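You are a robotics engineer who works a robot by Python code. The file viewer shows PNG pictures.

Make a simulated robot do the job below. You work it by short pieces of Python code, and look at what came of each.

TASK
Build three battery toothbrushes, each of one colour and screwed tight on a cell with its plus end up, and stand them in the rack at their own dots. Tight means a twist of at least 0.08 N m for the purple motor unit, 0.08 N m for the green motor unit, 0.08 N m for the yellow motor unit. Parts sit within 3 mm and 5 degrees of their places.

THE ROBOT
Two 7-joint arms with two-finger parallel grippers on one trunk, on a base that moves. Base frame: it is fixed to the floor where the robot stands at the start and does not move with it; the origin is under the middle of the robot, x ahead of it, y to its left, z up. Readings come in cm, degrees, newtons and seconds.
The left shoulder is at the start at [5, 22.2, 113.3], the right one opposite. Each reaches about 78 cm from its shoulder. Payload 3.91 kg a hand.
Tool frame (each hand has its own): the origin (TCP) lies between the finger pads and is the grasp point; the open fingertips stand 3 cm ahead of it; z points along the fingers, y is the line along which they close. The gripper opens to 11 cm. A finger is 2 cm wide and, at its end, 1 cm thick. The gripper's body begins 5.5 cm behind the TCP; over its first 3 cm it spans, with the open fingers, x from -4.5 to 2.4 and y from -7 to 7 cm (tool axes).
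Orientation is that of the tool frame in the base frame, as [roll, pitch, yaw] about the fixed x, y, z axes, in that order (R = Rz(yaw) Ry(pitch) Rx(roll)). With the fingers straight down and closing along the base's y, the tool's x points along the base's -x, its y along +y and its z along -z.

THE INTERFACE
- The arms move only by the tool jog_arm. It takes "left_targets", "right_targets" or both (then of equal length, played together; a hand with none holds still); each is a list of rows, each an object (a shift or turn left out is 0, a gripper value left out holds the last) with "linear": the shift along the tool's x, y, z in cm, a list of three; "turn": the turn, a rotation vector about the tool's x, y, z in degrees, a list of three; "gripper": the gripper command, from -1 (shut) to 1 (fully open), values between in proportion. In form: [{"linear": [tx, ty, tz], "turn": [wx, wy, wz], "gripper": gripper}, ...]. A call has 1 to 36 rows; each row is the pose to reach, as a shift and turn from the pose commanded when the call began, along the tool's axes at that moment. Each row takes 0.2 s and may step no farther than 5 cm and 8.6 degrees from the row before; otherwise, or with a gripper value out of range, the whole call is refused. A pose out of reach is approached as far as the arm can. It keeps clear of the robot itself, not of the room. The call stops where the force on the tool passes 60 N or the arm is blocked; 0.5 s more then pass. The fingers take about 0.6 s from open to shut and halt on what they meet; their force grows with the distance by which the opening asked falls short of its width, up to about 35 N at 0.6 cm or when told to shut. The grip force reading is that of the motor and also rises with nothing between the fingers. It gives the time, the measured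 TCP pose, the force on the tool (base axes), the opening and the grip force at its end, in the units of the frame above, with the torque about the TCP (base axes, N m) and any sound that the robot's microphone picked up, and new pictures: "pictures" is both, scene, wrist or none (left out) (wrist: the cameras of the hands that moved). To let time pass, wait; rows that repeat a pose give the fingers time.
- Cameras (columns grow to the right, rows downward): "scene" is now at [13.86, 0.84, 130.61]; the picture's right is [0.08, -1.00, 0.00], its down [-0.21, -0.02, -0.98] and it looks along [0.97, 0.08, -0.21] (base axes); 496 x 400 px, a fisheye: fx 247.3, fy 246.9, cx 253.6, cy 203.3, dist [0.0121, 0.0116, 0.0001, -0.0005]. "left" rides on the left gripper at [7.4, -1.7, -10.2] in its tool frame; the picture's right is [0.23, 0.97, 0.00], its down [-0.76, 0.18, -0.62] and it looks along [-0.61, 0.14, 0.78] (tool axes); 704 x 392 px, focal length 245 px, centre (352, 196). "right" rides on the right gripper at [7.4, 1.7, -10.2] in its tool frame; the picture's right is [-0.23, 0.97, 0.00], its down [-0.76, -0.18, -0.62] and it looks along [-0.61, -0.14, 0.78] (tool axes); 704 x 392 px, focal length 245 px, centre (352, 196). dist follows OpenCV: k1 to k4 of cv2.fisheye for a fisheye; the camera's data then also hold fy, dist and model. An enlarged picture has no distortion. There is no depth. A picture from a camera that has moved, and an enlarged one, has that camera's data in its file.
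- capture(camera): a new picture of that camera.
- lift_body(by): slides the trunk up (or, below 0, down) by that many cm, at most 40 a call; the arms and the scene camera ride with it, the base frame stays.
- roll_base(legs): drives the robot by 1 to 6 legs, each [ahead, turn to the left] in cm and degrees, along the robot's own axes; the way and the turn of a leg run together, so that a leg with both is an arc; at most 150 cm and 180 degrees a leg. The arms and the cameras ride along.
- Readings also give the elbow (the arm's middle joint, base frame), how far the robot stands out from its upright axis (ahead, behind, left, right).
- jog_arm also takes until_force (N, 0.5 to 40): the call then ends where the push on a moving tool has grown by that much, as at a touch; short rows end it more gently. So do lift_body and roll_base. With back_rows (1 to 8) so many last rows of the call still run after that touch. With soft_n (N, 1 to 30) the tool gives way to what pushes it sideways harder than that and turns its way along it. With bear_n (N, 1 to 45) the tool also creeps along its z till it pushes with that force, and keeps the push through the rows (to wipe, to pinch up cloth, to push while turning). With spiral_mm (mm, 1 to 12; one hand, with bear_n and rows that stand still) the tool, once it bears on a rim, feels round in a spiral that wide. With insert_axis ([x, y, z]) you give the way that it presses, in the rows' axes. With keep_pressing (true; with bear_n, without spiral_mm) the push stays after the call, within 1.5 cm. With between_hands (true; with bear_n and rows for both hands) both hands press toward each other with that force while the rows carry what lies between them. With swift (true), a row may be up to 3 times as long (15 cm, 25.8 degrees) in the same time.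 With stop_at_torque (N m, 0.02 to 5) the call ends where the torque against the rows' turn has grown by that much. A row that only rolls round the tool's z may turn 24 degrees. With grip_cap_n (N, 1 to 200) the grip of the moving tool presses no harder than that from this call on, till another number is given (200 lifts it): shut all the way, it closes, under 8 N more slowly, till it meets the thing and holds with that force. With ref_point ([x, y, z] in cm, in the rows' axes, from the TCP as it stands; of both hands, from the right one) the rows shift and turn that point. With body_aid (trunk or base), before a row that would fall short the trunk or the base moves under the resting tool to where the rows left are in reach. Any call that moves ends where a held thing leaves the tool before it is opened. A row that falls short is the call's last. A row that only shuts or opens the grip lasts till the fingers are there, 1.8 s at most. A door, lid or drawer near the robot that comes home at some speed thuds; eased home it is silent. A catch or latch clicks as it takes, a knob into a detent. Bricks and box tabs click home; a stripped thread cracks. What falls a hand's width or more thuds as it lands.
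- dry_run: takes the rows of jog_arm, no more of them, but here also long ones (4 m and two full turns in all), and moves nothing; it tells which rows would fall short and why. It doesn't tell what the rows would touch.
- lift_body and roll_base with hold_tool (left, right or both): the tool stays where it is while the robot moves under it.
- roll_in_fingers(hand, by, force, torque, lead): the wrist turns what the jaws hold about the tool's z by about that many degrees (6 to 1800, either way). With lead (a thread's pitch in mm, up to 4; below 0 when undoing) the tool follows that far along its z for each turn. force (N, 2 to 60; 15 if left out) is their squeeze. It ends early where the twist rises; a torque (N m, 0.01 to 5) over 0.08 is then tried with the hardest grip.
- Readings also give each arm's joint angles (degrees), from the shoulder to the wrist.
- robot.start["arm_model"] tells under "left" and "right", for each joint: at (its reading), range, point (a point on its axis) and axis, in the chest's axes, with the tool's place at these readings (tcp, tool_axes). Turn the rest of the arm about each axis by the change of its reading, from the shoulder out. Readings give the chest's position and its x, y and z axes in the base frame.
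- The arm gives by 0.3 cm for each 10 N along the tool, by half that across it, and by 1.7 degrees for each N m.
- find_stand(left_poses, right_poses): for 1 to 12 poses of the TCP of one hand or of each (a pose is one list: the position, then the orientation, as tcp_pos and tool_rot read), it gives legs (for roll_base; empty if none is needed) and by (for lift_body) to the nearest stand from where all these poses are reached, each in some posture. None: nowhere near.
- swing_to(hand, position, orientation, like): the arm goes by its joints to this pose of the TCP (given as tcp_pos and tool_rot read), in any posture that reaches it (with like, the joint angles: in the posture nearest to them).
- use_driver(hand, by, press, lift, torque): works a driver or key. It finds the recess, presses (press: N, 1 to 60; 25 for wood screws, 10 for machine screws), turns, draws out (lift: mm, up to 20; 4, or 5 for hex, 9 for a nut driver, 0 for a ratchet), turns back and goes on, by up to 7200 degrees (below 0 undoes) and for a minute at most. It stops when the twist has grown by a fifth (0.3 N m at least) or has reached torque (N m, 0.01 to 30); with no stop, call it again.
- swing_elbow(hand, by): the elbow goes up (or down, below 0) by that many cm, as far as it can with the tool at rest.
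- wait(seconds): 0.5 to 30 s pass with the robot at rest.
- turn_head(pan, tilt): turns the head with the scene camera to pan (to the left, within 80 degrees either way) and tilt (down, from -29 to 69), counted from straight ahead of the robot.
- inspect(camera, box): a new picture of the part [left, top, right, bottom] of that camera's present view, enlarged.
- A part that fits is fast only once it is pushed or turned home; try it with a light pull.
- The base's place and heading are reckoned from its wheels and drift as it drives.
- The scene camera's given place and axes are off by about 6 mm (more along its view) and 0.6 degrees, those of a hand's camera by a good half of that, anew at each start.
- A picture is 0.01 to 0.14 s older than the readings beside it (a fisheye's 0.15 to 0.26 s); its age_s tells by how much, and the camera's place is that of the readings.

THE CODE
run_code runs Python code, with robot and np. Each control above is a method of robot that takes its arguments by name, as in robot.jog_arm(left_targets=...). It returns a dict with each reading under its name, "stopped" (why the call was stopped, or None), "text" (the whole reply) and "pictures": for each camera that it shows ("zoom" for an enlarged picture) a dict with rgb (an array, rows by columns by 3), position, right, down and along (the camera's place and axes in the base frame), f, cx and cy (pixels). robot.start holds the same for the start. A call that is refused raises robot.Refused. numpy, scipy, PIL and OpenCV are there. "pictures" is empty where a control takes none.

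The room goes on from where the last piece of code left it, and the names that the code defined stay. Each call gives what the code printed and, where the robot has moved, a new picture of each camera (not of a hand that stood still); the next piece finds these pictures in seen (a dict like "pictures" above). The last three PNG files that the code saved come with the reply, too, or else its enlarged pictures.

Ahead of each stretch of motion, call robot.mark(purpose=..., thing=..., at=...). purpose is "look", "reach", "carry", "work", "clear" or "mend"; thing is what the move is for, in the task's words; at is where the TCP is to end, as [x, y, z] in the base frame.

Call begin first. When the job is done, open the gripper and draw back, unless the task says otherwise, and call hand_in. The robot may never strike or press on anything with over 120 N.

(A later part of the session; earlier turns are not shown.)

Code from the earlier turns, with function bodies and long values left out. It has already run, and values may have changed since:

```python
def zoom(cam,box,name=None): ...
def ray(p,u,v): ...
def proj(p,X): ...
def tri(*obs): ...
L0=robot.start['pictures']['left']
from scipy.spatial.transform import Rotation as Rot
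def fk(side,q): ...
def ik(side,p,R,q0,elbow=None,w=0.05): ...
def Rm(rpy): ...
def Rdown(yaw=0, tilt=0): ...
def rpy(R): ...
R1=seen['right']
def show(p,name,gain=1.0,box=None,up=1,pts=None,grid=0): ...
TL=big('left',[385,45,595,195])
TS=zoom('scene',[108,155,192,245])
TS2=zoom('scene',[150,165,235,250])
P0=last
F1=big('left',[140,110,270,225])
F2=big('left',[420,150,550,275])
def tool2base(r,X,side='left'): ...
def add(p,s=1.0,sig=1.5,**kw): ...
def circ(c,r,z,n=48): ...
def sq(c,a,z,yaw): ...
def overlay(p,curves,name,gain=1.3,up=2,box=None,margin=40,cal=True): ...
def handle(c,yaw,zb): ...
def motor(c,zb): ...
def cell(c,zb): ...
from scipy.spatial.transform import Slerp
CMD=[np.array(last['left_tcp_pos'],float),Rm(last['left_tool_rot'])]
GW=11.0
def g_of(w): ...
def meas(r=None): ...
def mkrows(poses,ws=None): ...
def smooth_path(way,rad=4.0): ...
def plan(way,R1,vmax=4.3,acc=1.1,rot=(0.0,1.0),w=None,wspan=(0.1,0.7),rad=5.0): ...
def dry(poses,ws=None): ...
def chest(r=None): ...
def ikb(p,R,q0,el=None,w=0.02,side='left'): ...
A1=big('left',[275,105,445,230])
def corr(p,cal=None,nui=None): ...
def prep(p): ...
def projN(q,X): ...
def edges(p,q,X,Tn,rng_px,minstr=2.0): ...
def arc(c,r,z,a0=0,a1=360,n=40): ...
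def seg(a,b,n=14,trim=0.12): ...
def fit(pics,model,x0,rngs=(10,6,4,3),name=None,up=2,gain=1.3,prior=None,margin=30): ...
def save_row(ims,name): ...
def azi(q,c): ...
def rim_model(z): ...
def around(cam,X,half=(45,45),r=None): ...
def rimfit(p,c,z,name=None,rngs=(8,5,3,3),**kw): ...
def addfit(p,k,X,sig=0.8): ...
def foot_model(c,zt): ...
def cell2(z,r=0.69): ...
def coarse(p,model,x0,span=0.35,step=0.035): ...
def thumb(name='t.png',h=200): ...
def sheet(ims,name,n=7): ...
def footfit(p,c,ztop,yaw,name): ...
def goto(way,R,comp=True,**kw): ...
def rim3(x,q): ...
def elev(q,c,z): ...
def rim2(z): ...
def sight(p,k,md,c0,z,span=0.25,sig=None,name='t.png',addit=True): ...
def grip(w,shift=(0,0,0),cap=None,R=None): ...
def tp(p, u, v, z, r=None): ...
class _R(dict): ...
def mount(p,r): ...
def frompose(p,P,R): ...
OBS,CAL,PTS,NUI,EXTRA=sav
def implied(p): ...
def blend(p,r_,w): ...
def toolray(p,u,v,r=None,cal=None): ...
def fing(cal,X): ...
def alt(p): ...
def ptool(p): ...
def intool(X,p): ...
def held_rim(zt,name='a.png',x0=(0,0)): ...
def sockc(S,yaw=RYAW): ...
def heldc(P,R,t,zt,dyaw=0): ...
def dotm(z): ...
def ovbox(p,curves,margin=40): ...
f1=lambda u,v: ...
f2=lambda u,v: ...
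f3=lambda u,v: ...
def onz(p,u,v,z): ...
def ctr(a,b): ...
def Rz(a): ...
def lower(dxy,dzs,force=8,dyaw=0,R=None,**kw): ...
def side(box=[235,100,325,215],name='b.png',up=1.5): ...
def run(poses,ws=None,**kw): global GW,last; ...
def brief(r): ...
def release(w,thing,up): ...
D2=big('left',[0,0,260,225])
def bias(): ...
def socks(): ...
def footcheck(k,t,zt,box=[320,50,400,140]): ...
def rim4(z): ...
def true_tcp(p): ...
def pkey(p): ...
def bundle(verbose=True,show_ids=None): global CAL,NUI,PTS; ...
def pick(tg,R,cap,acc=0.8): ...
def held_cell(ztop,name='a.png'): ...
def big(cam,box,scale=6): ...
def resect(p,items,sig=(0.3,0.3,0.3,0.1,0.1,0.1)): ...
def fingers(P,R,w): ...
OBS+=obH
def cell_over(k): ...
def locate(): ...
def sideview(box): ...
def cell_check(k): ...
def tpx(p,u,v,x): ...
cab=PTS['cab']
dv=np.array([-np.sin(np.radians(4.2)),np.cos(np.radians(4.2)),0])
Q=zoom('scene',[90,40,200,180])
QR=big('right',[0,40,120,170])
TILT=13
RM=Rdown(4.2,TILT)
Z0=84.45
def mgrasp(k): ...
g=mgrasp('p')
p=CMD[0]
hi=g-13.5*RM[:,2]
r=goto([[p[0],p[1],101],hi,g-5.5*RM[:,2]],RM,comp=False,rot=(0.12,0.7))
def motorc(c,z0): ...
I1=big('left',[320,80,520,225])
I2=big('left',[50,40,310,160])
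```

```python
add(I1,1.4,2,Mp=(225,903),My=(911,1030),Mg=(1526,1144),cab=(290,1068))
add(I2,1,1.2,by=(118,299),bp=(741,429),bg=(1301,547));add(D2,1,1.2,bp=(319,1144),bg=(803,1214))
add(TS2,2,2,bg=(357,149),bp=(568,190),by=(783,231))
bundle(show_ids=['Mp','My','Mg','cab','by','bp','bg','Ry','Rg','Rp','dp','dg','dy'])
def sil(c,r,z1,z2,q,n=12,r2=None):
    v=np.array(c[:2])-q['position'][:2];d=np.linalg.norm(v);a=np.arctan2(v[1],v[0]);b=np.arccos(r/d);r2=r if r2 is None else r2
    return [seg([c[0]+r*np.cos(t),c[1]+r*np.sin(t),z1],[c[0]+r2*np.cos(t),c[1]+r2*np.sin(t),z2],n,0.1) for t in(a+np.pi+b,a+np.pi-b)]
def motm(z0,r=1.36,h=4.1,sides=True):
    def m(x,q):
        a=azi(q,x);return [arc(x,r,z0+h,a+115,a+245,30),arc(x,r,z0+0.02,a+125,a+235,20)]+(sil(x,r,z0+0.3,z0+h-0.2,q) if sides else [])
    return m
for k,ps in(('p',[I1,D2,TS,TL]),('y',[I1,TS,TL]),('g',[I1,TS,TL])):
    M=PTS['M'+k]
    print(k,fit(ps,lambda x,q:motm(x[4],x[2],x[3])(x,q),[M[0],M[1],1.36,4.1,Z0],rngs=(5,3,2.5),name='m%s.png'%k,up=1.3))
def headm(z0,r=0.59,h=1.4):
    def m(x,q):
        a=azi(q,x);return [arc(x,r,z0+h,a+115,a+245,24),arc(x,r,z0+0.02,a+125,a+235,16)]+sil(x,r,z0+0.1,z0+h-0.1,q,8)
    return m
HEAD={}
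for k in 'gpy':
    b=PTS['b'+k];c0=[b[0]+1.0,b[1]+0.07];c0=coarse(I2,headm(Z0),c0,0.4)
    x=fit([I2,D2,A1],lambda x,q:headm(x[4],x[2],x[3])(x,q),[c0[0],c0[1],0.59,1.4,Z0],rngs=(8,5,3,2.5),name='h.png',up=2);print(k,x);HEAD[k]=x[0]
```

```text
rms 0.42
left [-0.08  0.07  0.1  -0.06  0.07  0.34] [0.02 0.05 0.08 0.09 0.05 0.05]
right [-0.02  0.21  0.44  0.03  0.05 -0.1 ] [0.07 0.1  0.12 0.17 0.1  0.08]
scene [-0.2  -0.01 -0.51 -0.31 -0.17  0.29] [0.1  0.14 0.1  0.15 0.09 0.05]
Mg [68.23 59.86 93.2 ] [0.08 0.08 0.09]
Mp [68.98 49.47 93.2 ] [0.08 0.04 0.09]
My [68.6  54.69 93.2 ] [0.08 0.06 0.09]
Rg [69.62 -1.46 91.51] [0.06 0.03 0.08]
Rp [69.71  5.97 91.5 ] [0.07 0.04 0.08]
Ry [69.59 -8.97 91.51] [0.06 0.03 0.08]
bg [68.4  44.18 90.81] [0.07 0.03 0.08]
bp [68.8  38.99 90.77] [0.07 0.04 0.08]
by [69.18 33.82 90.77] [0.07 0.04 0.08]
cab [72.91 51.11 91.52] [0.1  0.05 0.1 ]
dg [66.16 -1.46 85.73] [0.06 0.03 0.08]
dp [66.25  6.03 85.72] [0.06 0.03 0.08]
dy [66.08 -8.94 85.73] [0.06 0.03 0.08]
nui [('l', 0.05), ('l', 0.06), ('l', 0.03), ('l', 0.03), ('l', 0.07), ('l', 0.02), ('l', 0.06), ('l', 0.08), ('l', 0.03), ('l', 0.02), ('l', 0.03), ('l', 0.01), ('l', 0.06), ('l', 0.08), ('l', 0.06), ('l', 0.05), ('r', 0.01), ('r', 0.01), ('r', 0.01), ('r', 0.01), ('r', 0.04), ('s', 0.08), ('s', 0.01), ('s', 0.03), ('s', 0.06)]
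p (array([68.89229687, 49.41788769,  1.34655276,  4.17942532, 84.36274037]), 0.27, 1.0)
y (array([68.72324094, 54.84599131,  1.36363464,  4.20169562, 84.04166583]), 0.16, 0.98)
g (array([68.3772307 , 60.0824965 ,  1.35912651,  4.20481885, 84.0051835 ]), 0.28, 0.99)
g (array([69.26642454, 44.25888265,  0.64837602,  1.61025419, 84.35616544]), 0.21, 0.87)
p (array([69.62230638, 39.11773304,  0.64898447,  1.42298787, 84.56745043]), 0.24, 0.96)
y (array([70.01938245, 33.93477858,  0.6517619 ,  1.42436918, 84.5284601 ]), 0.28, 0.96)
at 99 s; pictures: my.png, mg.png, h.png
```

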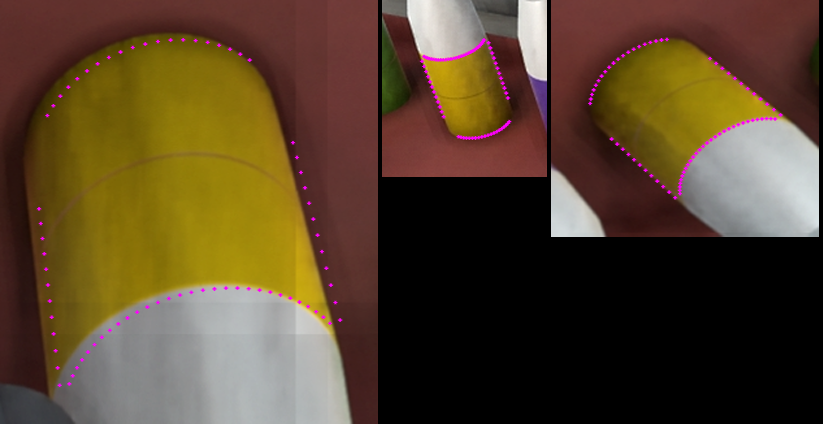

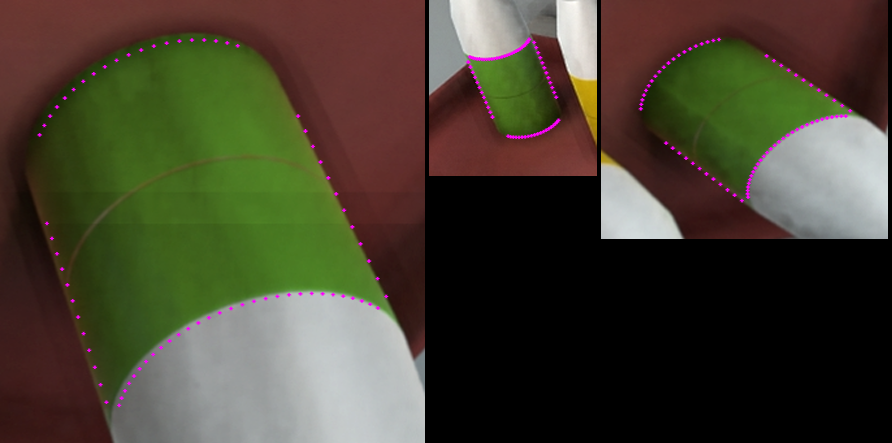

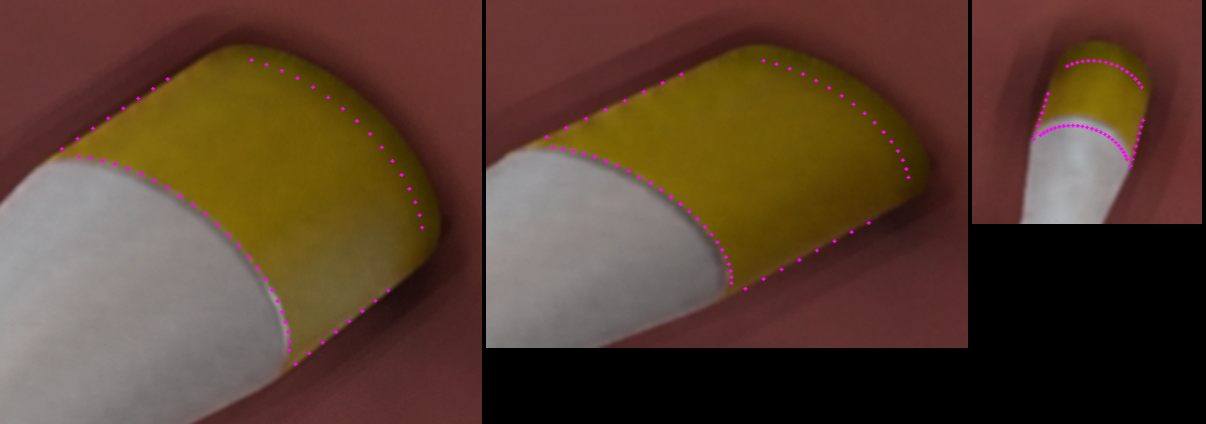

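```python
Z0=84.38;MOT={}
def motfit(p,c,z0,name=None,span=0.25):
    md=motm(z0,1.35,4.18);return fit(p,md,coarse(p,md,c[:2],span),rngs=(4,3,2.5),name=name,up=1.5)
for k in 'pyg':
    x=motfit(I1,PTS['M'+k],Z0);print(k,x);MOT[k]=x[0]
def mgrasp(k): return np.array([MOT[k][0],MOT[k][1],Z0+2.9])-1.8*RM[:,2]
g=mgrasp('p');print(g,true_tcp(I1)[0],CMD[0])
poses,_=plan([g],RM,acc=0.7)
r=run(poses,None,until_force=6)
if r['stopped'] is None:
    r=run([(CMD[0].copy(),CMD[1].copy())],[0],grip_cap_n=25)
    J1=big('left',[300,110,410,240]);x=motfit(J1,MOT['p'],Z0,'a.png');print(x)
    tM=intool([x[0][0],x[0][1],Z0],J1);aM=implied(J1)[1].T@np.array([0,0,1.]);print('bottom in tool',tM,'axis',aM.round(4))
```

```text
p (array([68.8904279 , 49.41535064]), 0.05, 1.0)
y (array([68.514561 , 54.5708317]), 0.21, 1.0)
g (array([68.14379698, 59.72924507]), 0.0, 1.0)
[68.4866034  49.38569562 89.03386612] [67.35904681 49.38505527 94.46807122] [67.29205558 49.32513332 94.46290147]
t 102.1 | pos [68.61 49.4  88.96] rot [-179.8, 12.8, -175.7] | d cmd [ 0.12  0.01 -0.07] [-0.21  0.19  0.06] | F [-0.5, -0.6, 0.8] M [0.0, 0.01, 0.01] | w 3.68 gf 0.0 | q [77.1, 106.0, -92.0, 99.7, 86.4, -63.0, 21.9] el [36.79, 54.74, 115.01]
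t 103.3 | pos [68.6  49.42 88.95] rot [-179.8, 12.8, -175.7] | d cmd [ 0.11  0.03 -0.08] [-0.21  0.19  0.06] | F [0.0, -0.2, -0.6] M [-0.03, 0.0, 0.02] | w 2.64 gf 21.5 | q [77.0, 106.0, -92.1, 99.7, 86.4, -63.0, 21.9] el [36.79, 54.74, 115.01]
(array([68.92973253, 49.4551307 ]), 0.23, 0.97)
bottom in tool [ 0.676 -0.005  4.52 ] axis [-0.2217 -0.0033 -0.9751]
at 103 s; pictures: scene, left, a.png
```

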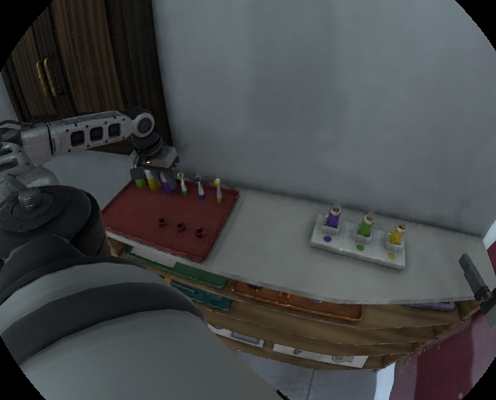

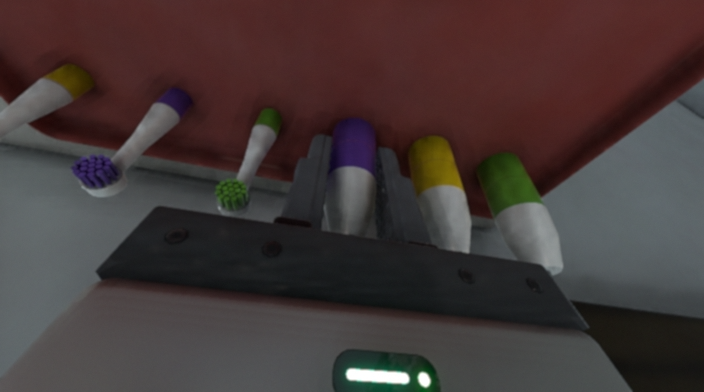

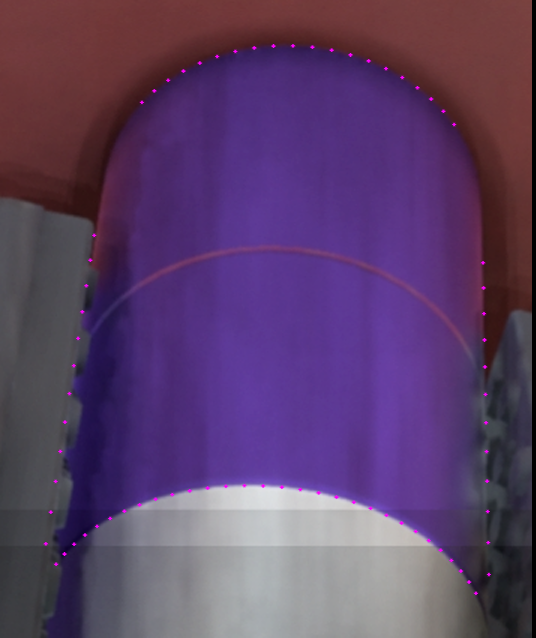

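```python
I3=big('left',[0,55,295,225])
def motor_over(k,name):
    T=PTS['R'+k];Rr=Rdown(0,TILT);Rtrue=Rz(-4.2)@implied(J1)[1]
    tg=np.array([T[0],T[1],93.4])-Rtrue@tM
    robot.mark(purpose='carry',thing=name,at=[tg[0],tg[1],tg[2]-2.0])
    p=CMD[0];hi=p-12.5*RM[:,2]
    return goto([hi,[tg[0],tg[1],101.5],tg],Rr,comp=False,rot=(0.25,0.8))
def motor_check(k):
    T=PTS['R'+k];Pt,Rt,ob=locate();OBS.extend(ob)
    H1=big('left',[300,50,410,230]);HR=sideview([100,20,310,200])
    b=Pt+Rt@tM;ax=Rt@aM
    cv=[circ(b,1.35,b[2]),circ(b+ax*4.18,1.35,b[2]+4.18),circ(T,1.0,T[2]),circ(T,1.04,T[2]-0.74),circ(T,1.24,T[2]-0.74),circ(T,0.66,T[2]+1.15)]
    overlay(H1,cv,'a.png',up=1.5,margin=40);overlay(HR,cv,'b.png',up=2.5,gain=1.6)
    print('shift',(T-b).round(3),'axis',ax.round(4));return T-b,Pt,Rt,H1,HR
r=motor_over('p','purple motor unit')
d,Pt,Rt,H1,HR=motor_check('p')
```

```text
t 107.1 | pos [69.31  5.86 97.88] rot [-179.9, 12.9, 180.0] | d cmd [-0.05 -0.13 -0.08] [-0.1   0.1  -0.02] | F [-0.3, -0.5, -0.3] M [0.02, -0.02, -0.02] | w 2.64 gf 21.0 | q [84.4, 42.8, -78.5, 104.7, 75.0, -96.9, 82.0] el [59.97, 33.92, 112.39]
numpy/_core/fromnumeric.py:3860: RuntimeWarning: Mean of empty slice.
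  return _methods._mean(a, axis=axis, dtype=dtype,
numpy/_core/_methods.py:144: RuntimeWarning: invalid value encountered in scalar divide
  ret = ret.dtype.type(ret / rcount)
skip dy nan nan
left resect [ 0.06 -0.    0.02 -0.   -0.03  0.06] res [ 0.2 -0.7 -0.2  0.8]
true [69.34  5.99 97.86] blend [69.34  5.93 97.88] cmd [69.36  5.99 97.96]
right resect [-0.    0.01  0.01 -0.01  0.01  0.  ] res [-0.2  0.1  0.2 -0.1]
shift [ 0.016 -0.01  -1.796] axis [-0.0014 -0.0026  1.    ]
at 107 s; pictures: scene, left, a.png, b.png
```

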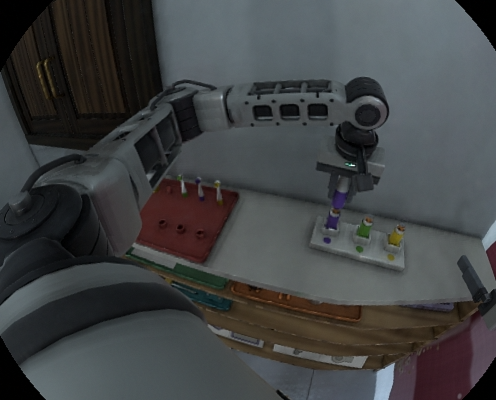

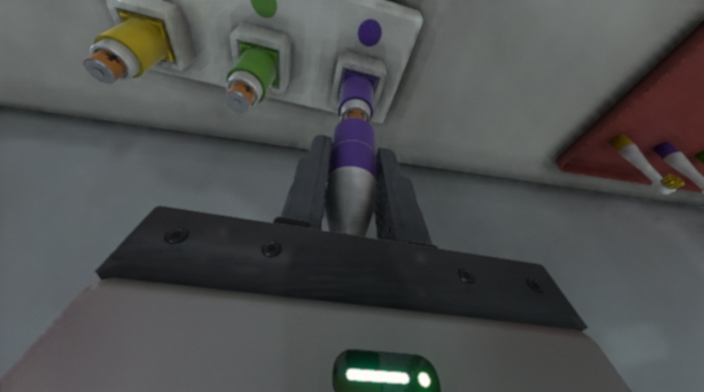

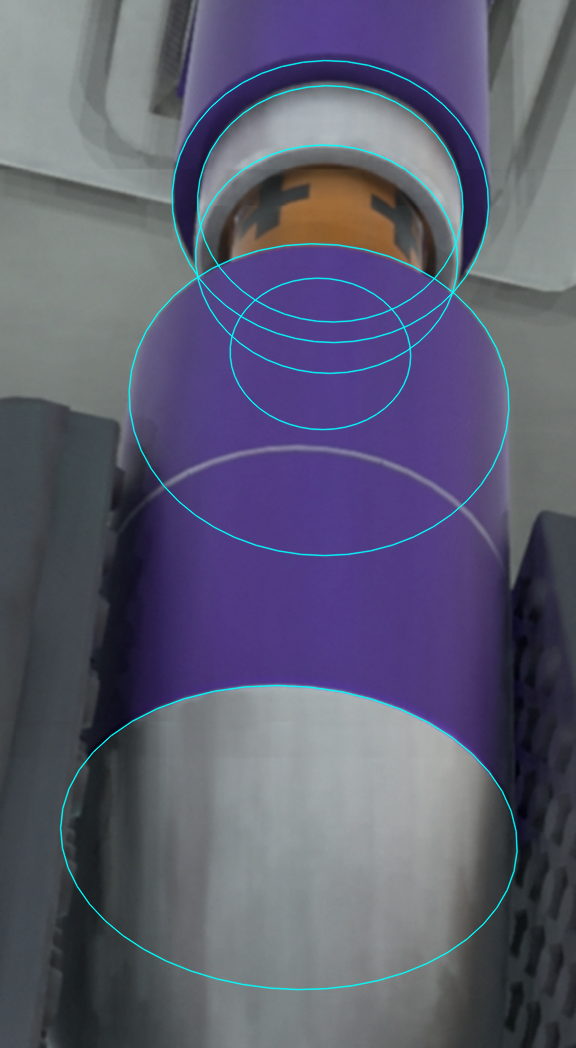

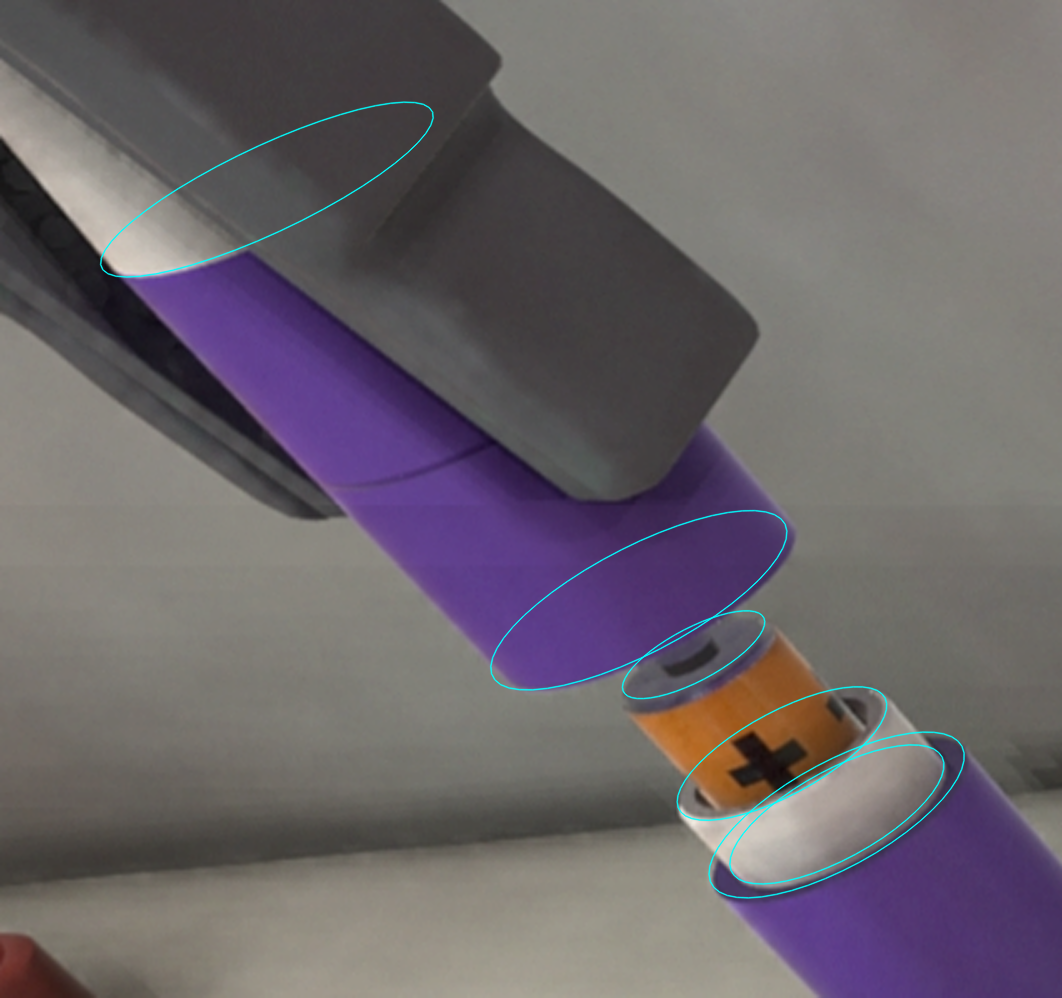

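```python
zc0=CMD[0][2];zt0=Pt[2]
r=lower((-0.01,-0.01),[0.4,0.8,1.2,1.5,1.7,1.85,2.0,2.15,2.3,2.45,2.6,2.75],4)
def mheight(k,z0guess,name='b.png',box=[100,60,310,200]):
    """height of the motor unit's lower edge, from the side camera"""
    HR=sideview(box);T=PTS['R'+k]
    def m(x,q):
        a=azi(q,T);return [arc(T,1.35,x[0],a+110,a+250,30)]
    x=fit(HR,m,[z0guess],rngs=(10,6,3))
    overlay(HR,[circ(T,1.35,x[0][0]),circ(T,1.24,T[2]-0.76),circ(T,1.35,x[0][0]+4.18)],name,up=2.5,gain=1.6);print('bottom edge',x,'shoulder',round(T[2]-0.76,2));return x[0][0]
zb=mheight('p',93.3-(97.88-r['left_tcp_pos'][2]))
```

```text
t 109.4 | pos [69.5   5.93 95.94] rot [-179.9, 13.0, -179.9] | d cmd [ 0.15 -0.05  0.  ] [-0.1  -0.    0.08] | F [0.1, 0.1, 0.1] M [0.0, -0.04, -0.02] | w 2.64 gf 20.7 | q [82.2, 42.9, -79.4, 104.8, 72.9, -95.0, 82.3] el [59.85, 33.98, 111.33]
   >> stopped in row 9 (left hand): the force on the tool changed by as much as was asked; the commanded pose now lies on the row's line, as far along as the tool got
right resect [-0.    0.01  0.01 -0.01  0.02 -0.  ] res [-0.2  0.1  0.2 -0. ]
bottom edge (array([91.24779812]), 0.24, 1.0) shoulder 90.74
at 109 s; pictures: scene, left, b.png
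```

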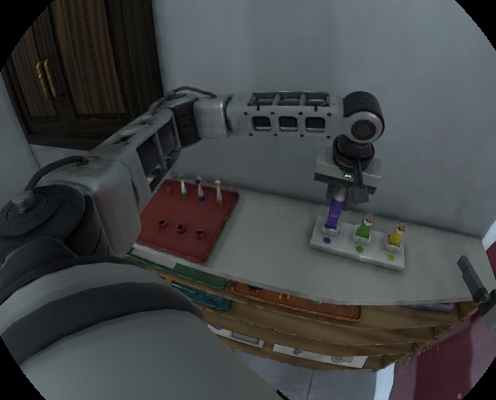

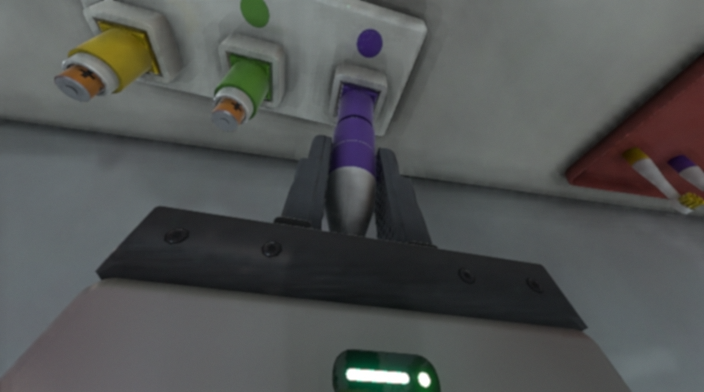

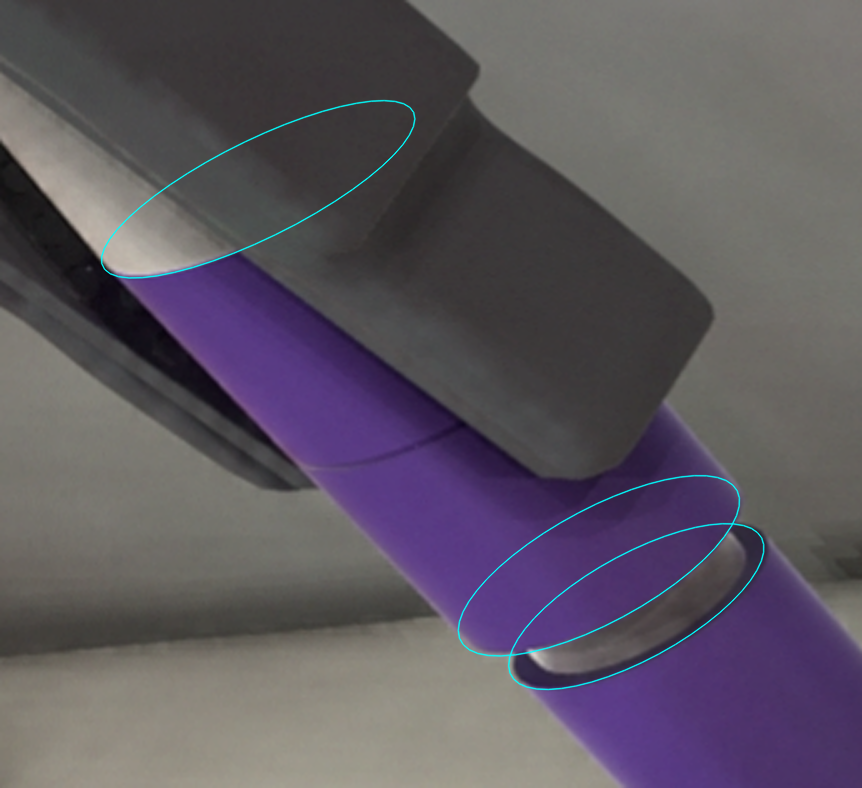

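```python
def upright(k,zb,name,dxy=(0,0)):
    T=PTS['R'+k];tg=np.array([T[0]+dxy[0],T[1]+dxy[1],zb+4.75])
    robot.mark(purpose='work',thing=name,at=tg.tolist())
    p0,R0=CMD[0].copy(),CMD[1].copy();R1=Rdown(0);sl=Slerp([0,1],Rot.from_matrix([R0,R1]))
    poses=[(p0,R0)]+[(p0+(tg-p0)*t,sl(t).as_matrix()) for t in(0.2,0.55,0.85,1.0)]
    return run(poses,[3.5]*5)
def axis_check(k,zb):
    Pt,Rt,ob=locate();K=big('left',[300,100,410,235]);x=motfit(K,PTS['R'+k],zb,'a.png');print('motor axis',x,'tcp',Pt.round(2),'offset',(x[0]-Pt[:2]).round(3))
    return x[0]-Pt[:2],Pt
r=upright('p',zb,'purple motor unit')
zb=mheight('p',zb)
off,Pt=axis_check('p',zb)
```

```text
t 111.0 | pos [69.59  5.9  96.04] rot [179.9, -0.2, -180.0] | d cmd [-0.12 -0.07  0.04] [ 0.1  0.2 -0. ] | F [0.7, -0.6, 0.4] M [0.02, 0.01, 0.03] | w 3.57 gf 0.1 | q [81.7, 40.2, -76.6, 93.5, 84.3, -98.4, 74.7] el [60.32, 32.95, 111.05]
right resect [-0.01  0.01  0.01 -0.01  0.    0.  ] res [-0.3  0.1  0.2 -0. ]
bottom edge (array([91.25838023]), 0.28, 0.97) shoulder 90.74
left resect [ 0.08  0.01  0.15 -0.    0.01 -0.01] res [-0.  -0.2  0.1  0.6 -0.1 -0.4]
true [69.72  5.97 95.92] blend [69.64  5.86 96.03] cmd [69.71  5.97 96.  ]
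motor axis (array([69.78232452,  5.99716563]), 0.44, 0.99) tcp [69.72  5.97 95.92] offset [0.058 0.031]
at 111 s; pictures: scene, left, b.png, a.png
```

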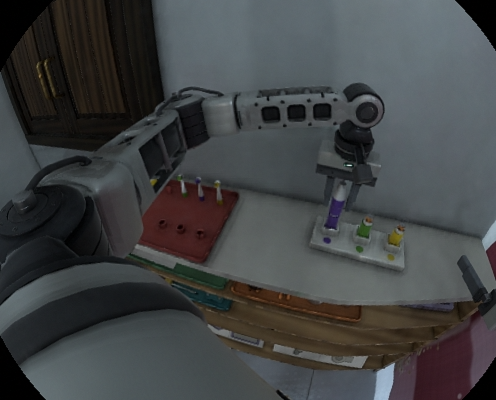

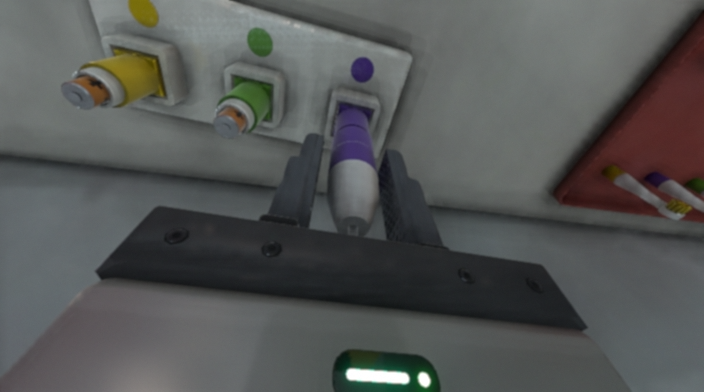

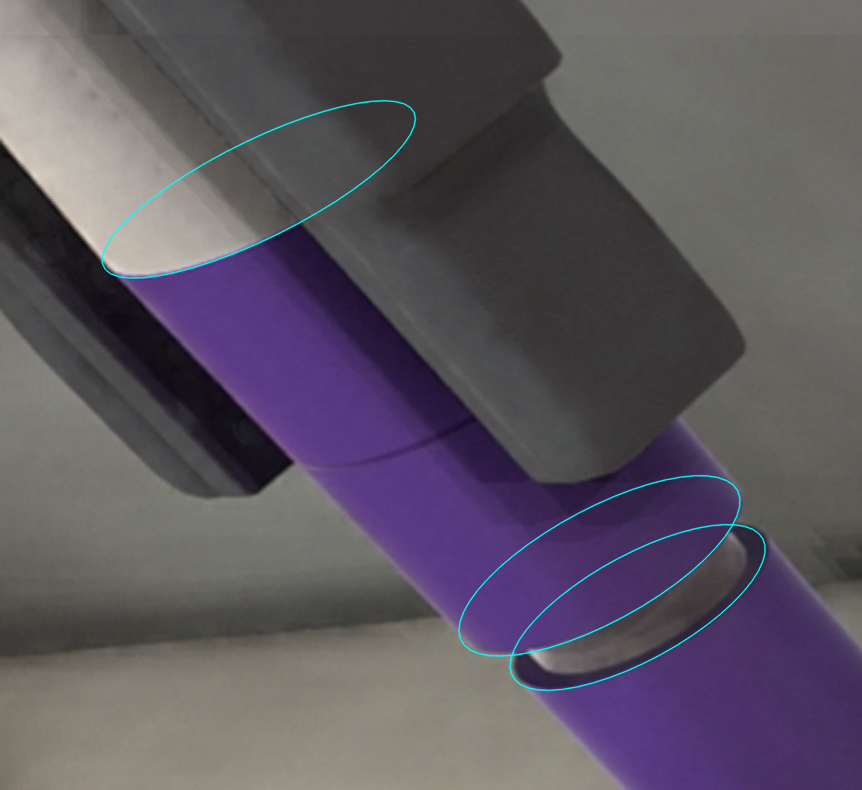

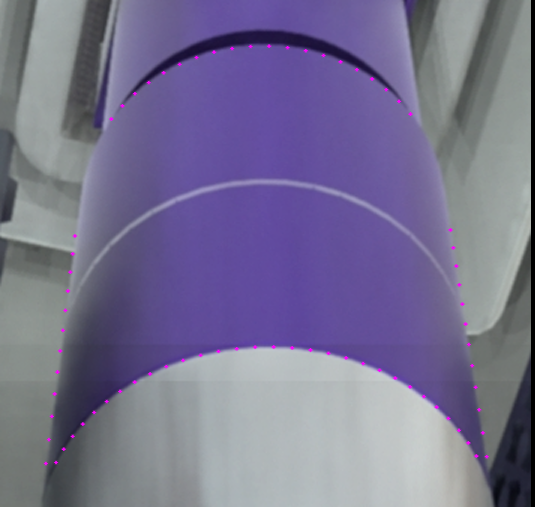

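```python
robot.mark(purpose='work',thing='purple motor unit',at=CMD[0].tolist())
r=robot.roll_in_fingers(hand='left',by=360,force=15,torque=0.13,lead=2.5);last=r
print(r['text'])
zb1=mheight('p',91.05)
```

```text
clock: 128.9
left_tcp_pos: [69.71, 5.93, 95.77]
left_tool_rot: [179.8, -0.3, 0.0]
left_ft_force: [-0.2, 0.1, -0.5]
left_mean force: [0.16, 0.05, -0.04]
left_moment: [-0.01, 0.0, 0.04]
left_gripper_width: 4.14
left_grip_force: 0.0
left_joint angles: [73.1, 38.4, -65.2, 94.0, 77.2, -104.4, -106.5]
left_elbow: [60.22, 32.18, 107.84]
right_tcp_pos: [57.47, -24.66, 98.36]
right_tool_rot: [179.5, -82.8, 16.1]
right_ft_force: [0.5, 0.2, -0.3]
right_mean force: [0.26, 0.03, -0.22]
right_moment: [0.02, 0.0, 0.02]
right_gripper_width: 10.99
right_grip_force: 0.0
right_joint angles: [12.2, 45.9, -24.5, 122.5, 41.9, -23.6, -173.0]
right_elbow: [12.27, -37.05, 94.05]
trunk travel left (down, up): [-38.2, 10.0]
robot x, y, heading: [18.22, 6.91, -22.5]
stands out: [56.5, 29.3, 46.5, 50.4]
chest position: [18.39, 6.86, 114.34]
chest axes: [[0.9239, -0.3826, 0.0], [0.3826, 0.9239, 0.0], [0.0, 0.0, 1.0]]
head pan, tilt: [43.9, 41.9]
fingers rolled: 360.0
strokes: 3
right resect [-0.    0.01  0.01 -0.01  0.01 -0.  ] res [-0.2  0.1  0.2 -0. ]
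bottom edge (array([91.03969706]), 0.13, 0.93) shoulder 90.74
at 129 s; pictures: scene, left, b.png
```

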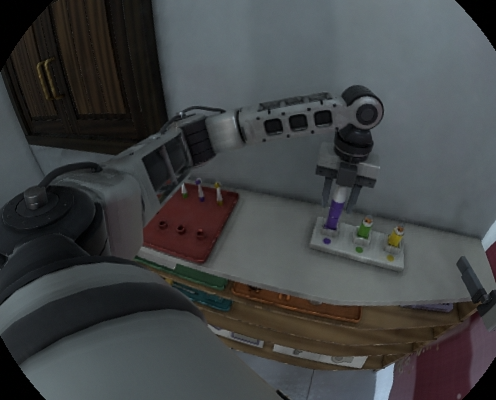

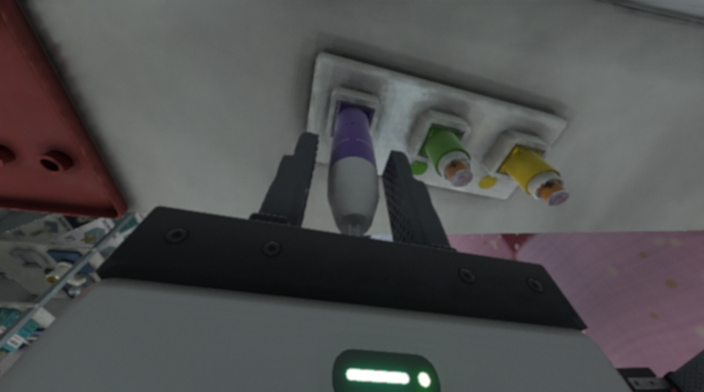

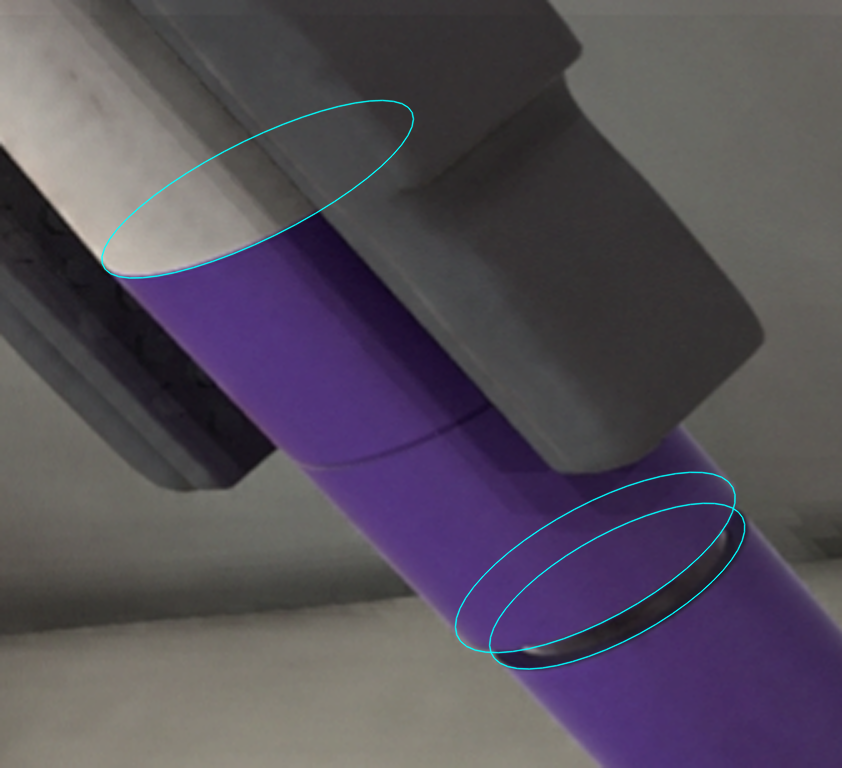

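```python
K2=big('left',[300,90,410,235]);x=motfit(K2,PTS['Rp'],zb1,'a.png');print('axis',x,implied(K2)[0])
K3=big('left',[600,0,704,40]);show(K3,'c.png',1.3)
print('table back edge',onz(corr(K3),150,5,84.1),onz(corr(K3),620,120,84.1))
K4=big('left',[400,140,510,200])
for k in('dg','dy'): print(k,sight(K4,k,dotm(PTS[k][2]),PTS[k],PTS[k][2],0.35,addit=False),PTS[k].round(2));thumb()
```

```text
axis (array([69.73756094,  5.99215567]), 0.27, 0.97) [69.68151583  6.02287403 95.76515977]
table back edge [ 81.279 -11.075  84.1  ] [ 81.676 -17.699  84.1  ]
dg (array([66.122, -1.496]), 0.25, 0.77) [66.16 -1.46 85.73]
dy (array([66.034, -9.003]), 0.56, 0.98) [66.08 -8.94 85.73]
at 129 s; pictures: a.png, c.png
```

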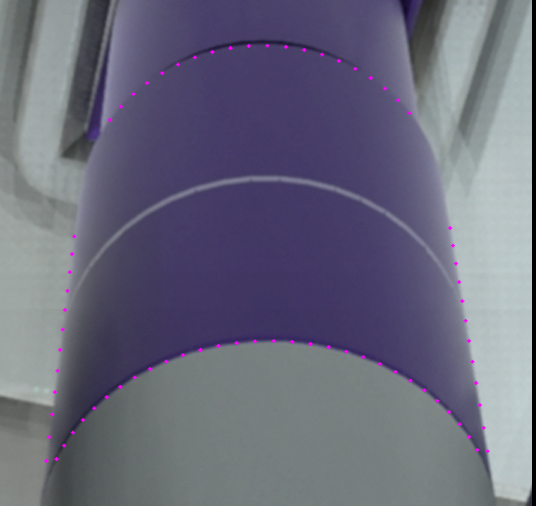

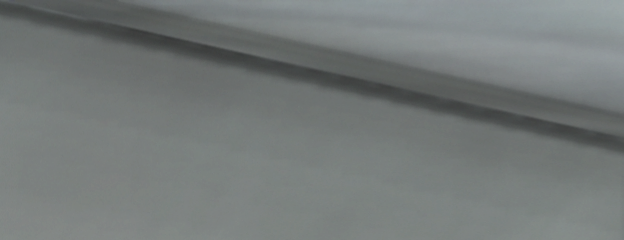

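```python
r=robot.roll_in_fingers(hand='left',by=720,force=15,torque=0.13,lead=2.3);last=r
def rolltext(r):
    print('\n'.join(l for l in r['text'].split('\n') if not l.startswith(('right_','trunk','robot x','stands','chest','head pan'))))
rolltext(r)
zb2=mheight('p',90.78)
```

```text
clock: 171.0
left_tcp_pos: [69.67, 5.98, 95.64]
left_tool_rot: [179.8, -0.2, 45.7]
left_ft_force: [-0.2, 0.4, 0.7]
left_mean force: [-0.26, -0.15, -0.02]
left_moment: [-0.01, 0.02, -0.02]
left_gripper_width: 4.16
left_grip_force: 0.0
left_joint angles: [66.2, 35.2, -55.4, 93.9, 70.6, -110.3, -62.7]
left_elbow: [59.14, 31.23, 105.31]
fingers rolled: 531.0
strokes: 5
stopped: the twist at the wrist rose to the torque asked for
right resect [-0.    0.01  0.01 -0.01  0.01 -0.  ] res [-0.2  0.1  0.2 -0. ]
bottom edge (array([90.74379018]), 0.44, 1.0) shoulder 90.74
at 171 s; pictures: scene, left, b.png
```

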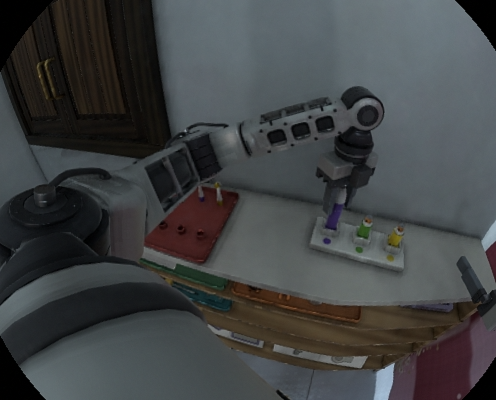

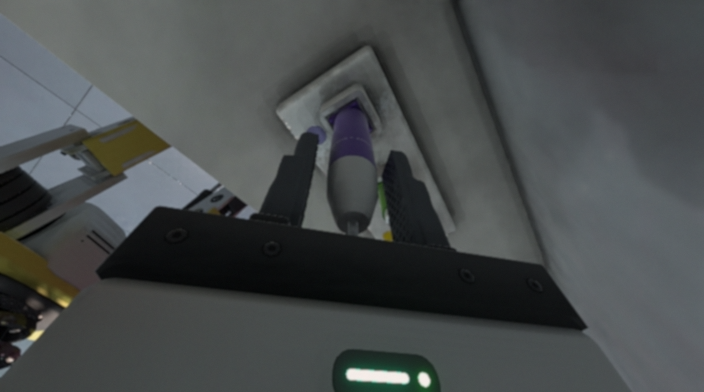

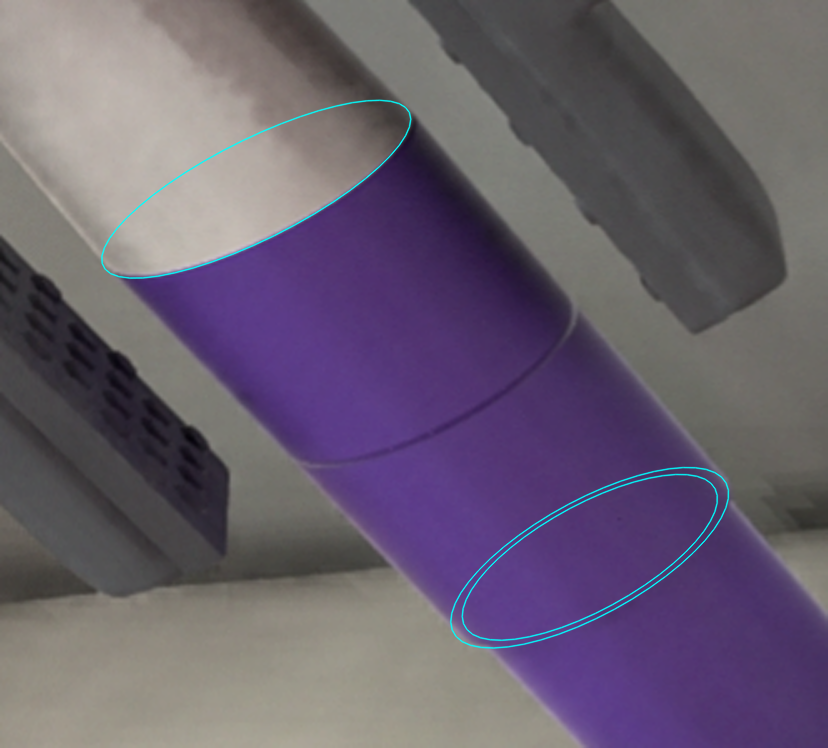

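```python
def yaw_of(R): return np.degrees(np.arctan2(-R[1,0],-R[0,0]))
def plan2(way,yaw0,yaw1,tilt1,tilt0=0,ty=(0,0.75),tt=(0.35,0.8),w=None,wspan=(0.3,0.7),vmax=4.3,acc=1.1,rad=5.0):
    P,S=smooth_path([CMD[0]]+list(way),rad);L=S[-1]
    for n in range(2,37):
        v=np.minimum(np.minimum((np.arange(n)+0.7)*acc,(n-np.arange(n)-0.4)*acc),vmax)
        if v.sum()<L: continue
        s=np.cumsum(v)/v.sum();t=np.arange(1,n+1)/n
        Rs=[Rdown(yaw0+(yaw1-yaw0)*np.clip((ti-ty[0])/(ty[1]-ty[0]),0,1),tilt0+(tilt1-tilt0)*np.clip((ti-tt[0])/(tt[1]-tt[0]),0,1)) for ti in t]
        st=[np.degrees(Rot.from_matrix(a.T@b).magnitude()) for a,b in zip([CMD[1]]+Rs[:-1],Rs)]
        if max(st)<8.3: break
    poses=[(np.array([np.interp(si*L,S,P[:,k]) for k in range(3)]),R) for si,R in zip(s,Rs)]
    ws=None if w is None else [GW+(w-GW)*float(np.clip((ti-wspan[0])/(wspan[1]-wspan[0]),0,1)) for ti in t]
    return poses,ws
def sync(k):
    """after the built-in strokes: the commanded pose, from the readings"""
    global GW
    p,R=meas();T=PTS['R'+k];CMD[0]=np.array([T[0],T[1],p[2]]);CMD[1]=Rdown(yaw_of(R));GW=last['left_gripper_width'];return yaw_of(R)
y0=sync('p');print(y0,last['left_joint angles'])
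g=mgrasp('y');p=CMD[0]
poses,ws=plan2([[p[0],p[1],106],g-15*RM[:,2],g-5.5*RM[:,2]],y0,4.2,TILT,ty=(0,0.7),w=3.7,rad=3.5)
for P_,R_ in poses: print(P_.round(1),round(yaw_of(R_)),'cam',(P_+R_@np.array([9.5,-2,-10.2])).round(1))
dry(poses,ws)
```

```text
-134.29999999999998 [66.2, 35.2, -55.4, 93.9, 70.6, -110.3, -62.7]
[69.7  6.  96.2] -126 cam [ 73.7  14.8 106.4]
[69.7  6.  97.5] -118 cam [ 72.5  15.3 107.7]
[69.7  6.  99.7] -111 cam [ 71.2  15.6 109.9]
[ 69.7   6.  102.6] -103 cam [ 69.8  15.7 112.8]
[ 69.6   7.1 105.3] -95 cam [ 68.4  16.7 115.5]
[ 69.3  10.1 105.8] -87 cam [ 66.8  19.4 116. ]
[ 69.   13.1 105.7] -79 cam [ 65.2  22.1 115.9]
[ 68.7  16.2 105.5] -71 cam [ 63.7  24.5 115.7]
[ 68.3  19.2 105.4] -63 cam [ 62.2  26.8 115.5]
[ 68.   22.3 105.2] -55 cam [ 60.8  29.2 115.2]
[ 67.7  25.3 105.1] -47 cam [ 59.5  31.3 114.8]
[ 67.4  28.4 104.9] -39 cam [ 58.3  33.3 114.5]
[ 67.1  31.5 104.8] -31 cam [ 57.2  35.1 114.1]
[ 66.8  34.5 104.6] -23 cam [ 56.3  36.9 113.8]
[ 66.5  37.6 104.5] -16 cam [ 55.6  38.5 113.4]
[ 66.1  40.6 104.3] -8 cam [ 55.1  40.1 113. ]
[ 65.8  43.7 104.2] 0 cam [ 54.8  41.6 112.7]
[ 65.5  46.7 104. ] 4 cam [ 54.5  43.9 112.3]
[ 65.2  49.8 103.9] 4 cam [ 54.   47.  111.9]
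[ 65.   52.8 103.3] 4 cam [ 53.6  49.9 111.1]
[ 65.4  54.3 100.8] 4 cam [ 54.   51.5 108.6]
[66.  54.4 98.1] 4 cam [ 54.7  51.5 105.9]
[66.5 54.4 96.1] 4 cam [ 55.1  51.6 103.9]
[66.8 54.4 94.9] 4 cam [ 55.4  51.6 102.7]
[66.9 54.5 94.4] 4 cam [ 55.5  51.6 102.2]
every row is in reach
at 171 s; pictures: scene
```

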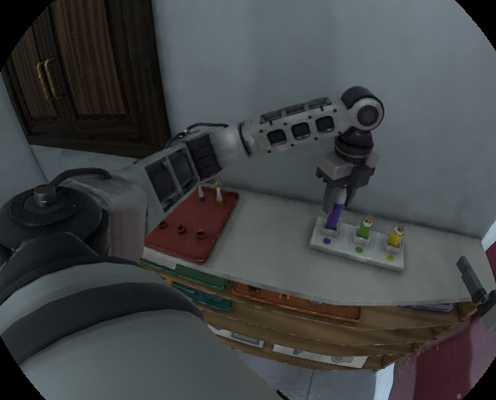

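```python
robot.mark(purpose='reach',thing='yellow motor unit',at=g.tolist())
r=run(poses,ws)
def motor_pre(k):
    I=big('left',[310,80,400,200]);x=motfit(I,MOT[k],Z0,'a.png');P,R=implied(I)
    print('motor',x,'earlier',MOT[k].round(2),'blend',P.round(2),'cmd',CMD[0].round(2))
    return x[0]
x=motor_pre('y')
KS5=zoom('scene',[310,165,415,265]);show(KS5,'b.png',1.3,up=1.5)
```

```text
t 176.4 | pos [66.99 54.46 94.19] rot [-179.9, 13.4, -175.6] | d cmd [ 0.11  0.01 -0.2 ] [-0.07 -0.41  0.18] | F [0.0, 0.2, 0.7] M [-0.02, 0.0, -0.01] | w 3.75 gf 0.1 | q [91.1, 112.0, -93.0, 95.9, 87.0, -75.0, 11.0] el [33.71, 55.29, 113.67]
motor (array([68.41781392, 54.66018933]), 0.22, 1.0) earlier [68.51 54.57] blend [66.98 54.44 94.16] cmd [66.88 54.45 94.39]
at 176 s; pictures: scene, left, a.png, b.png
```

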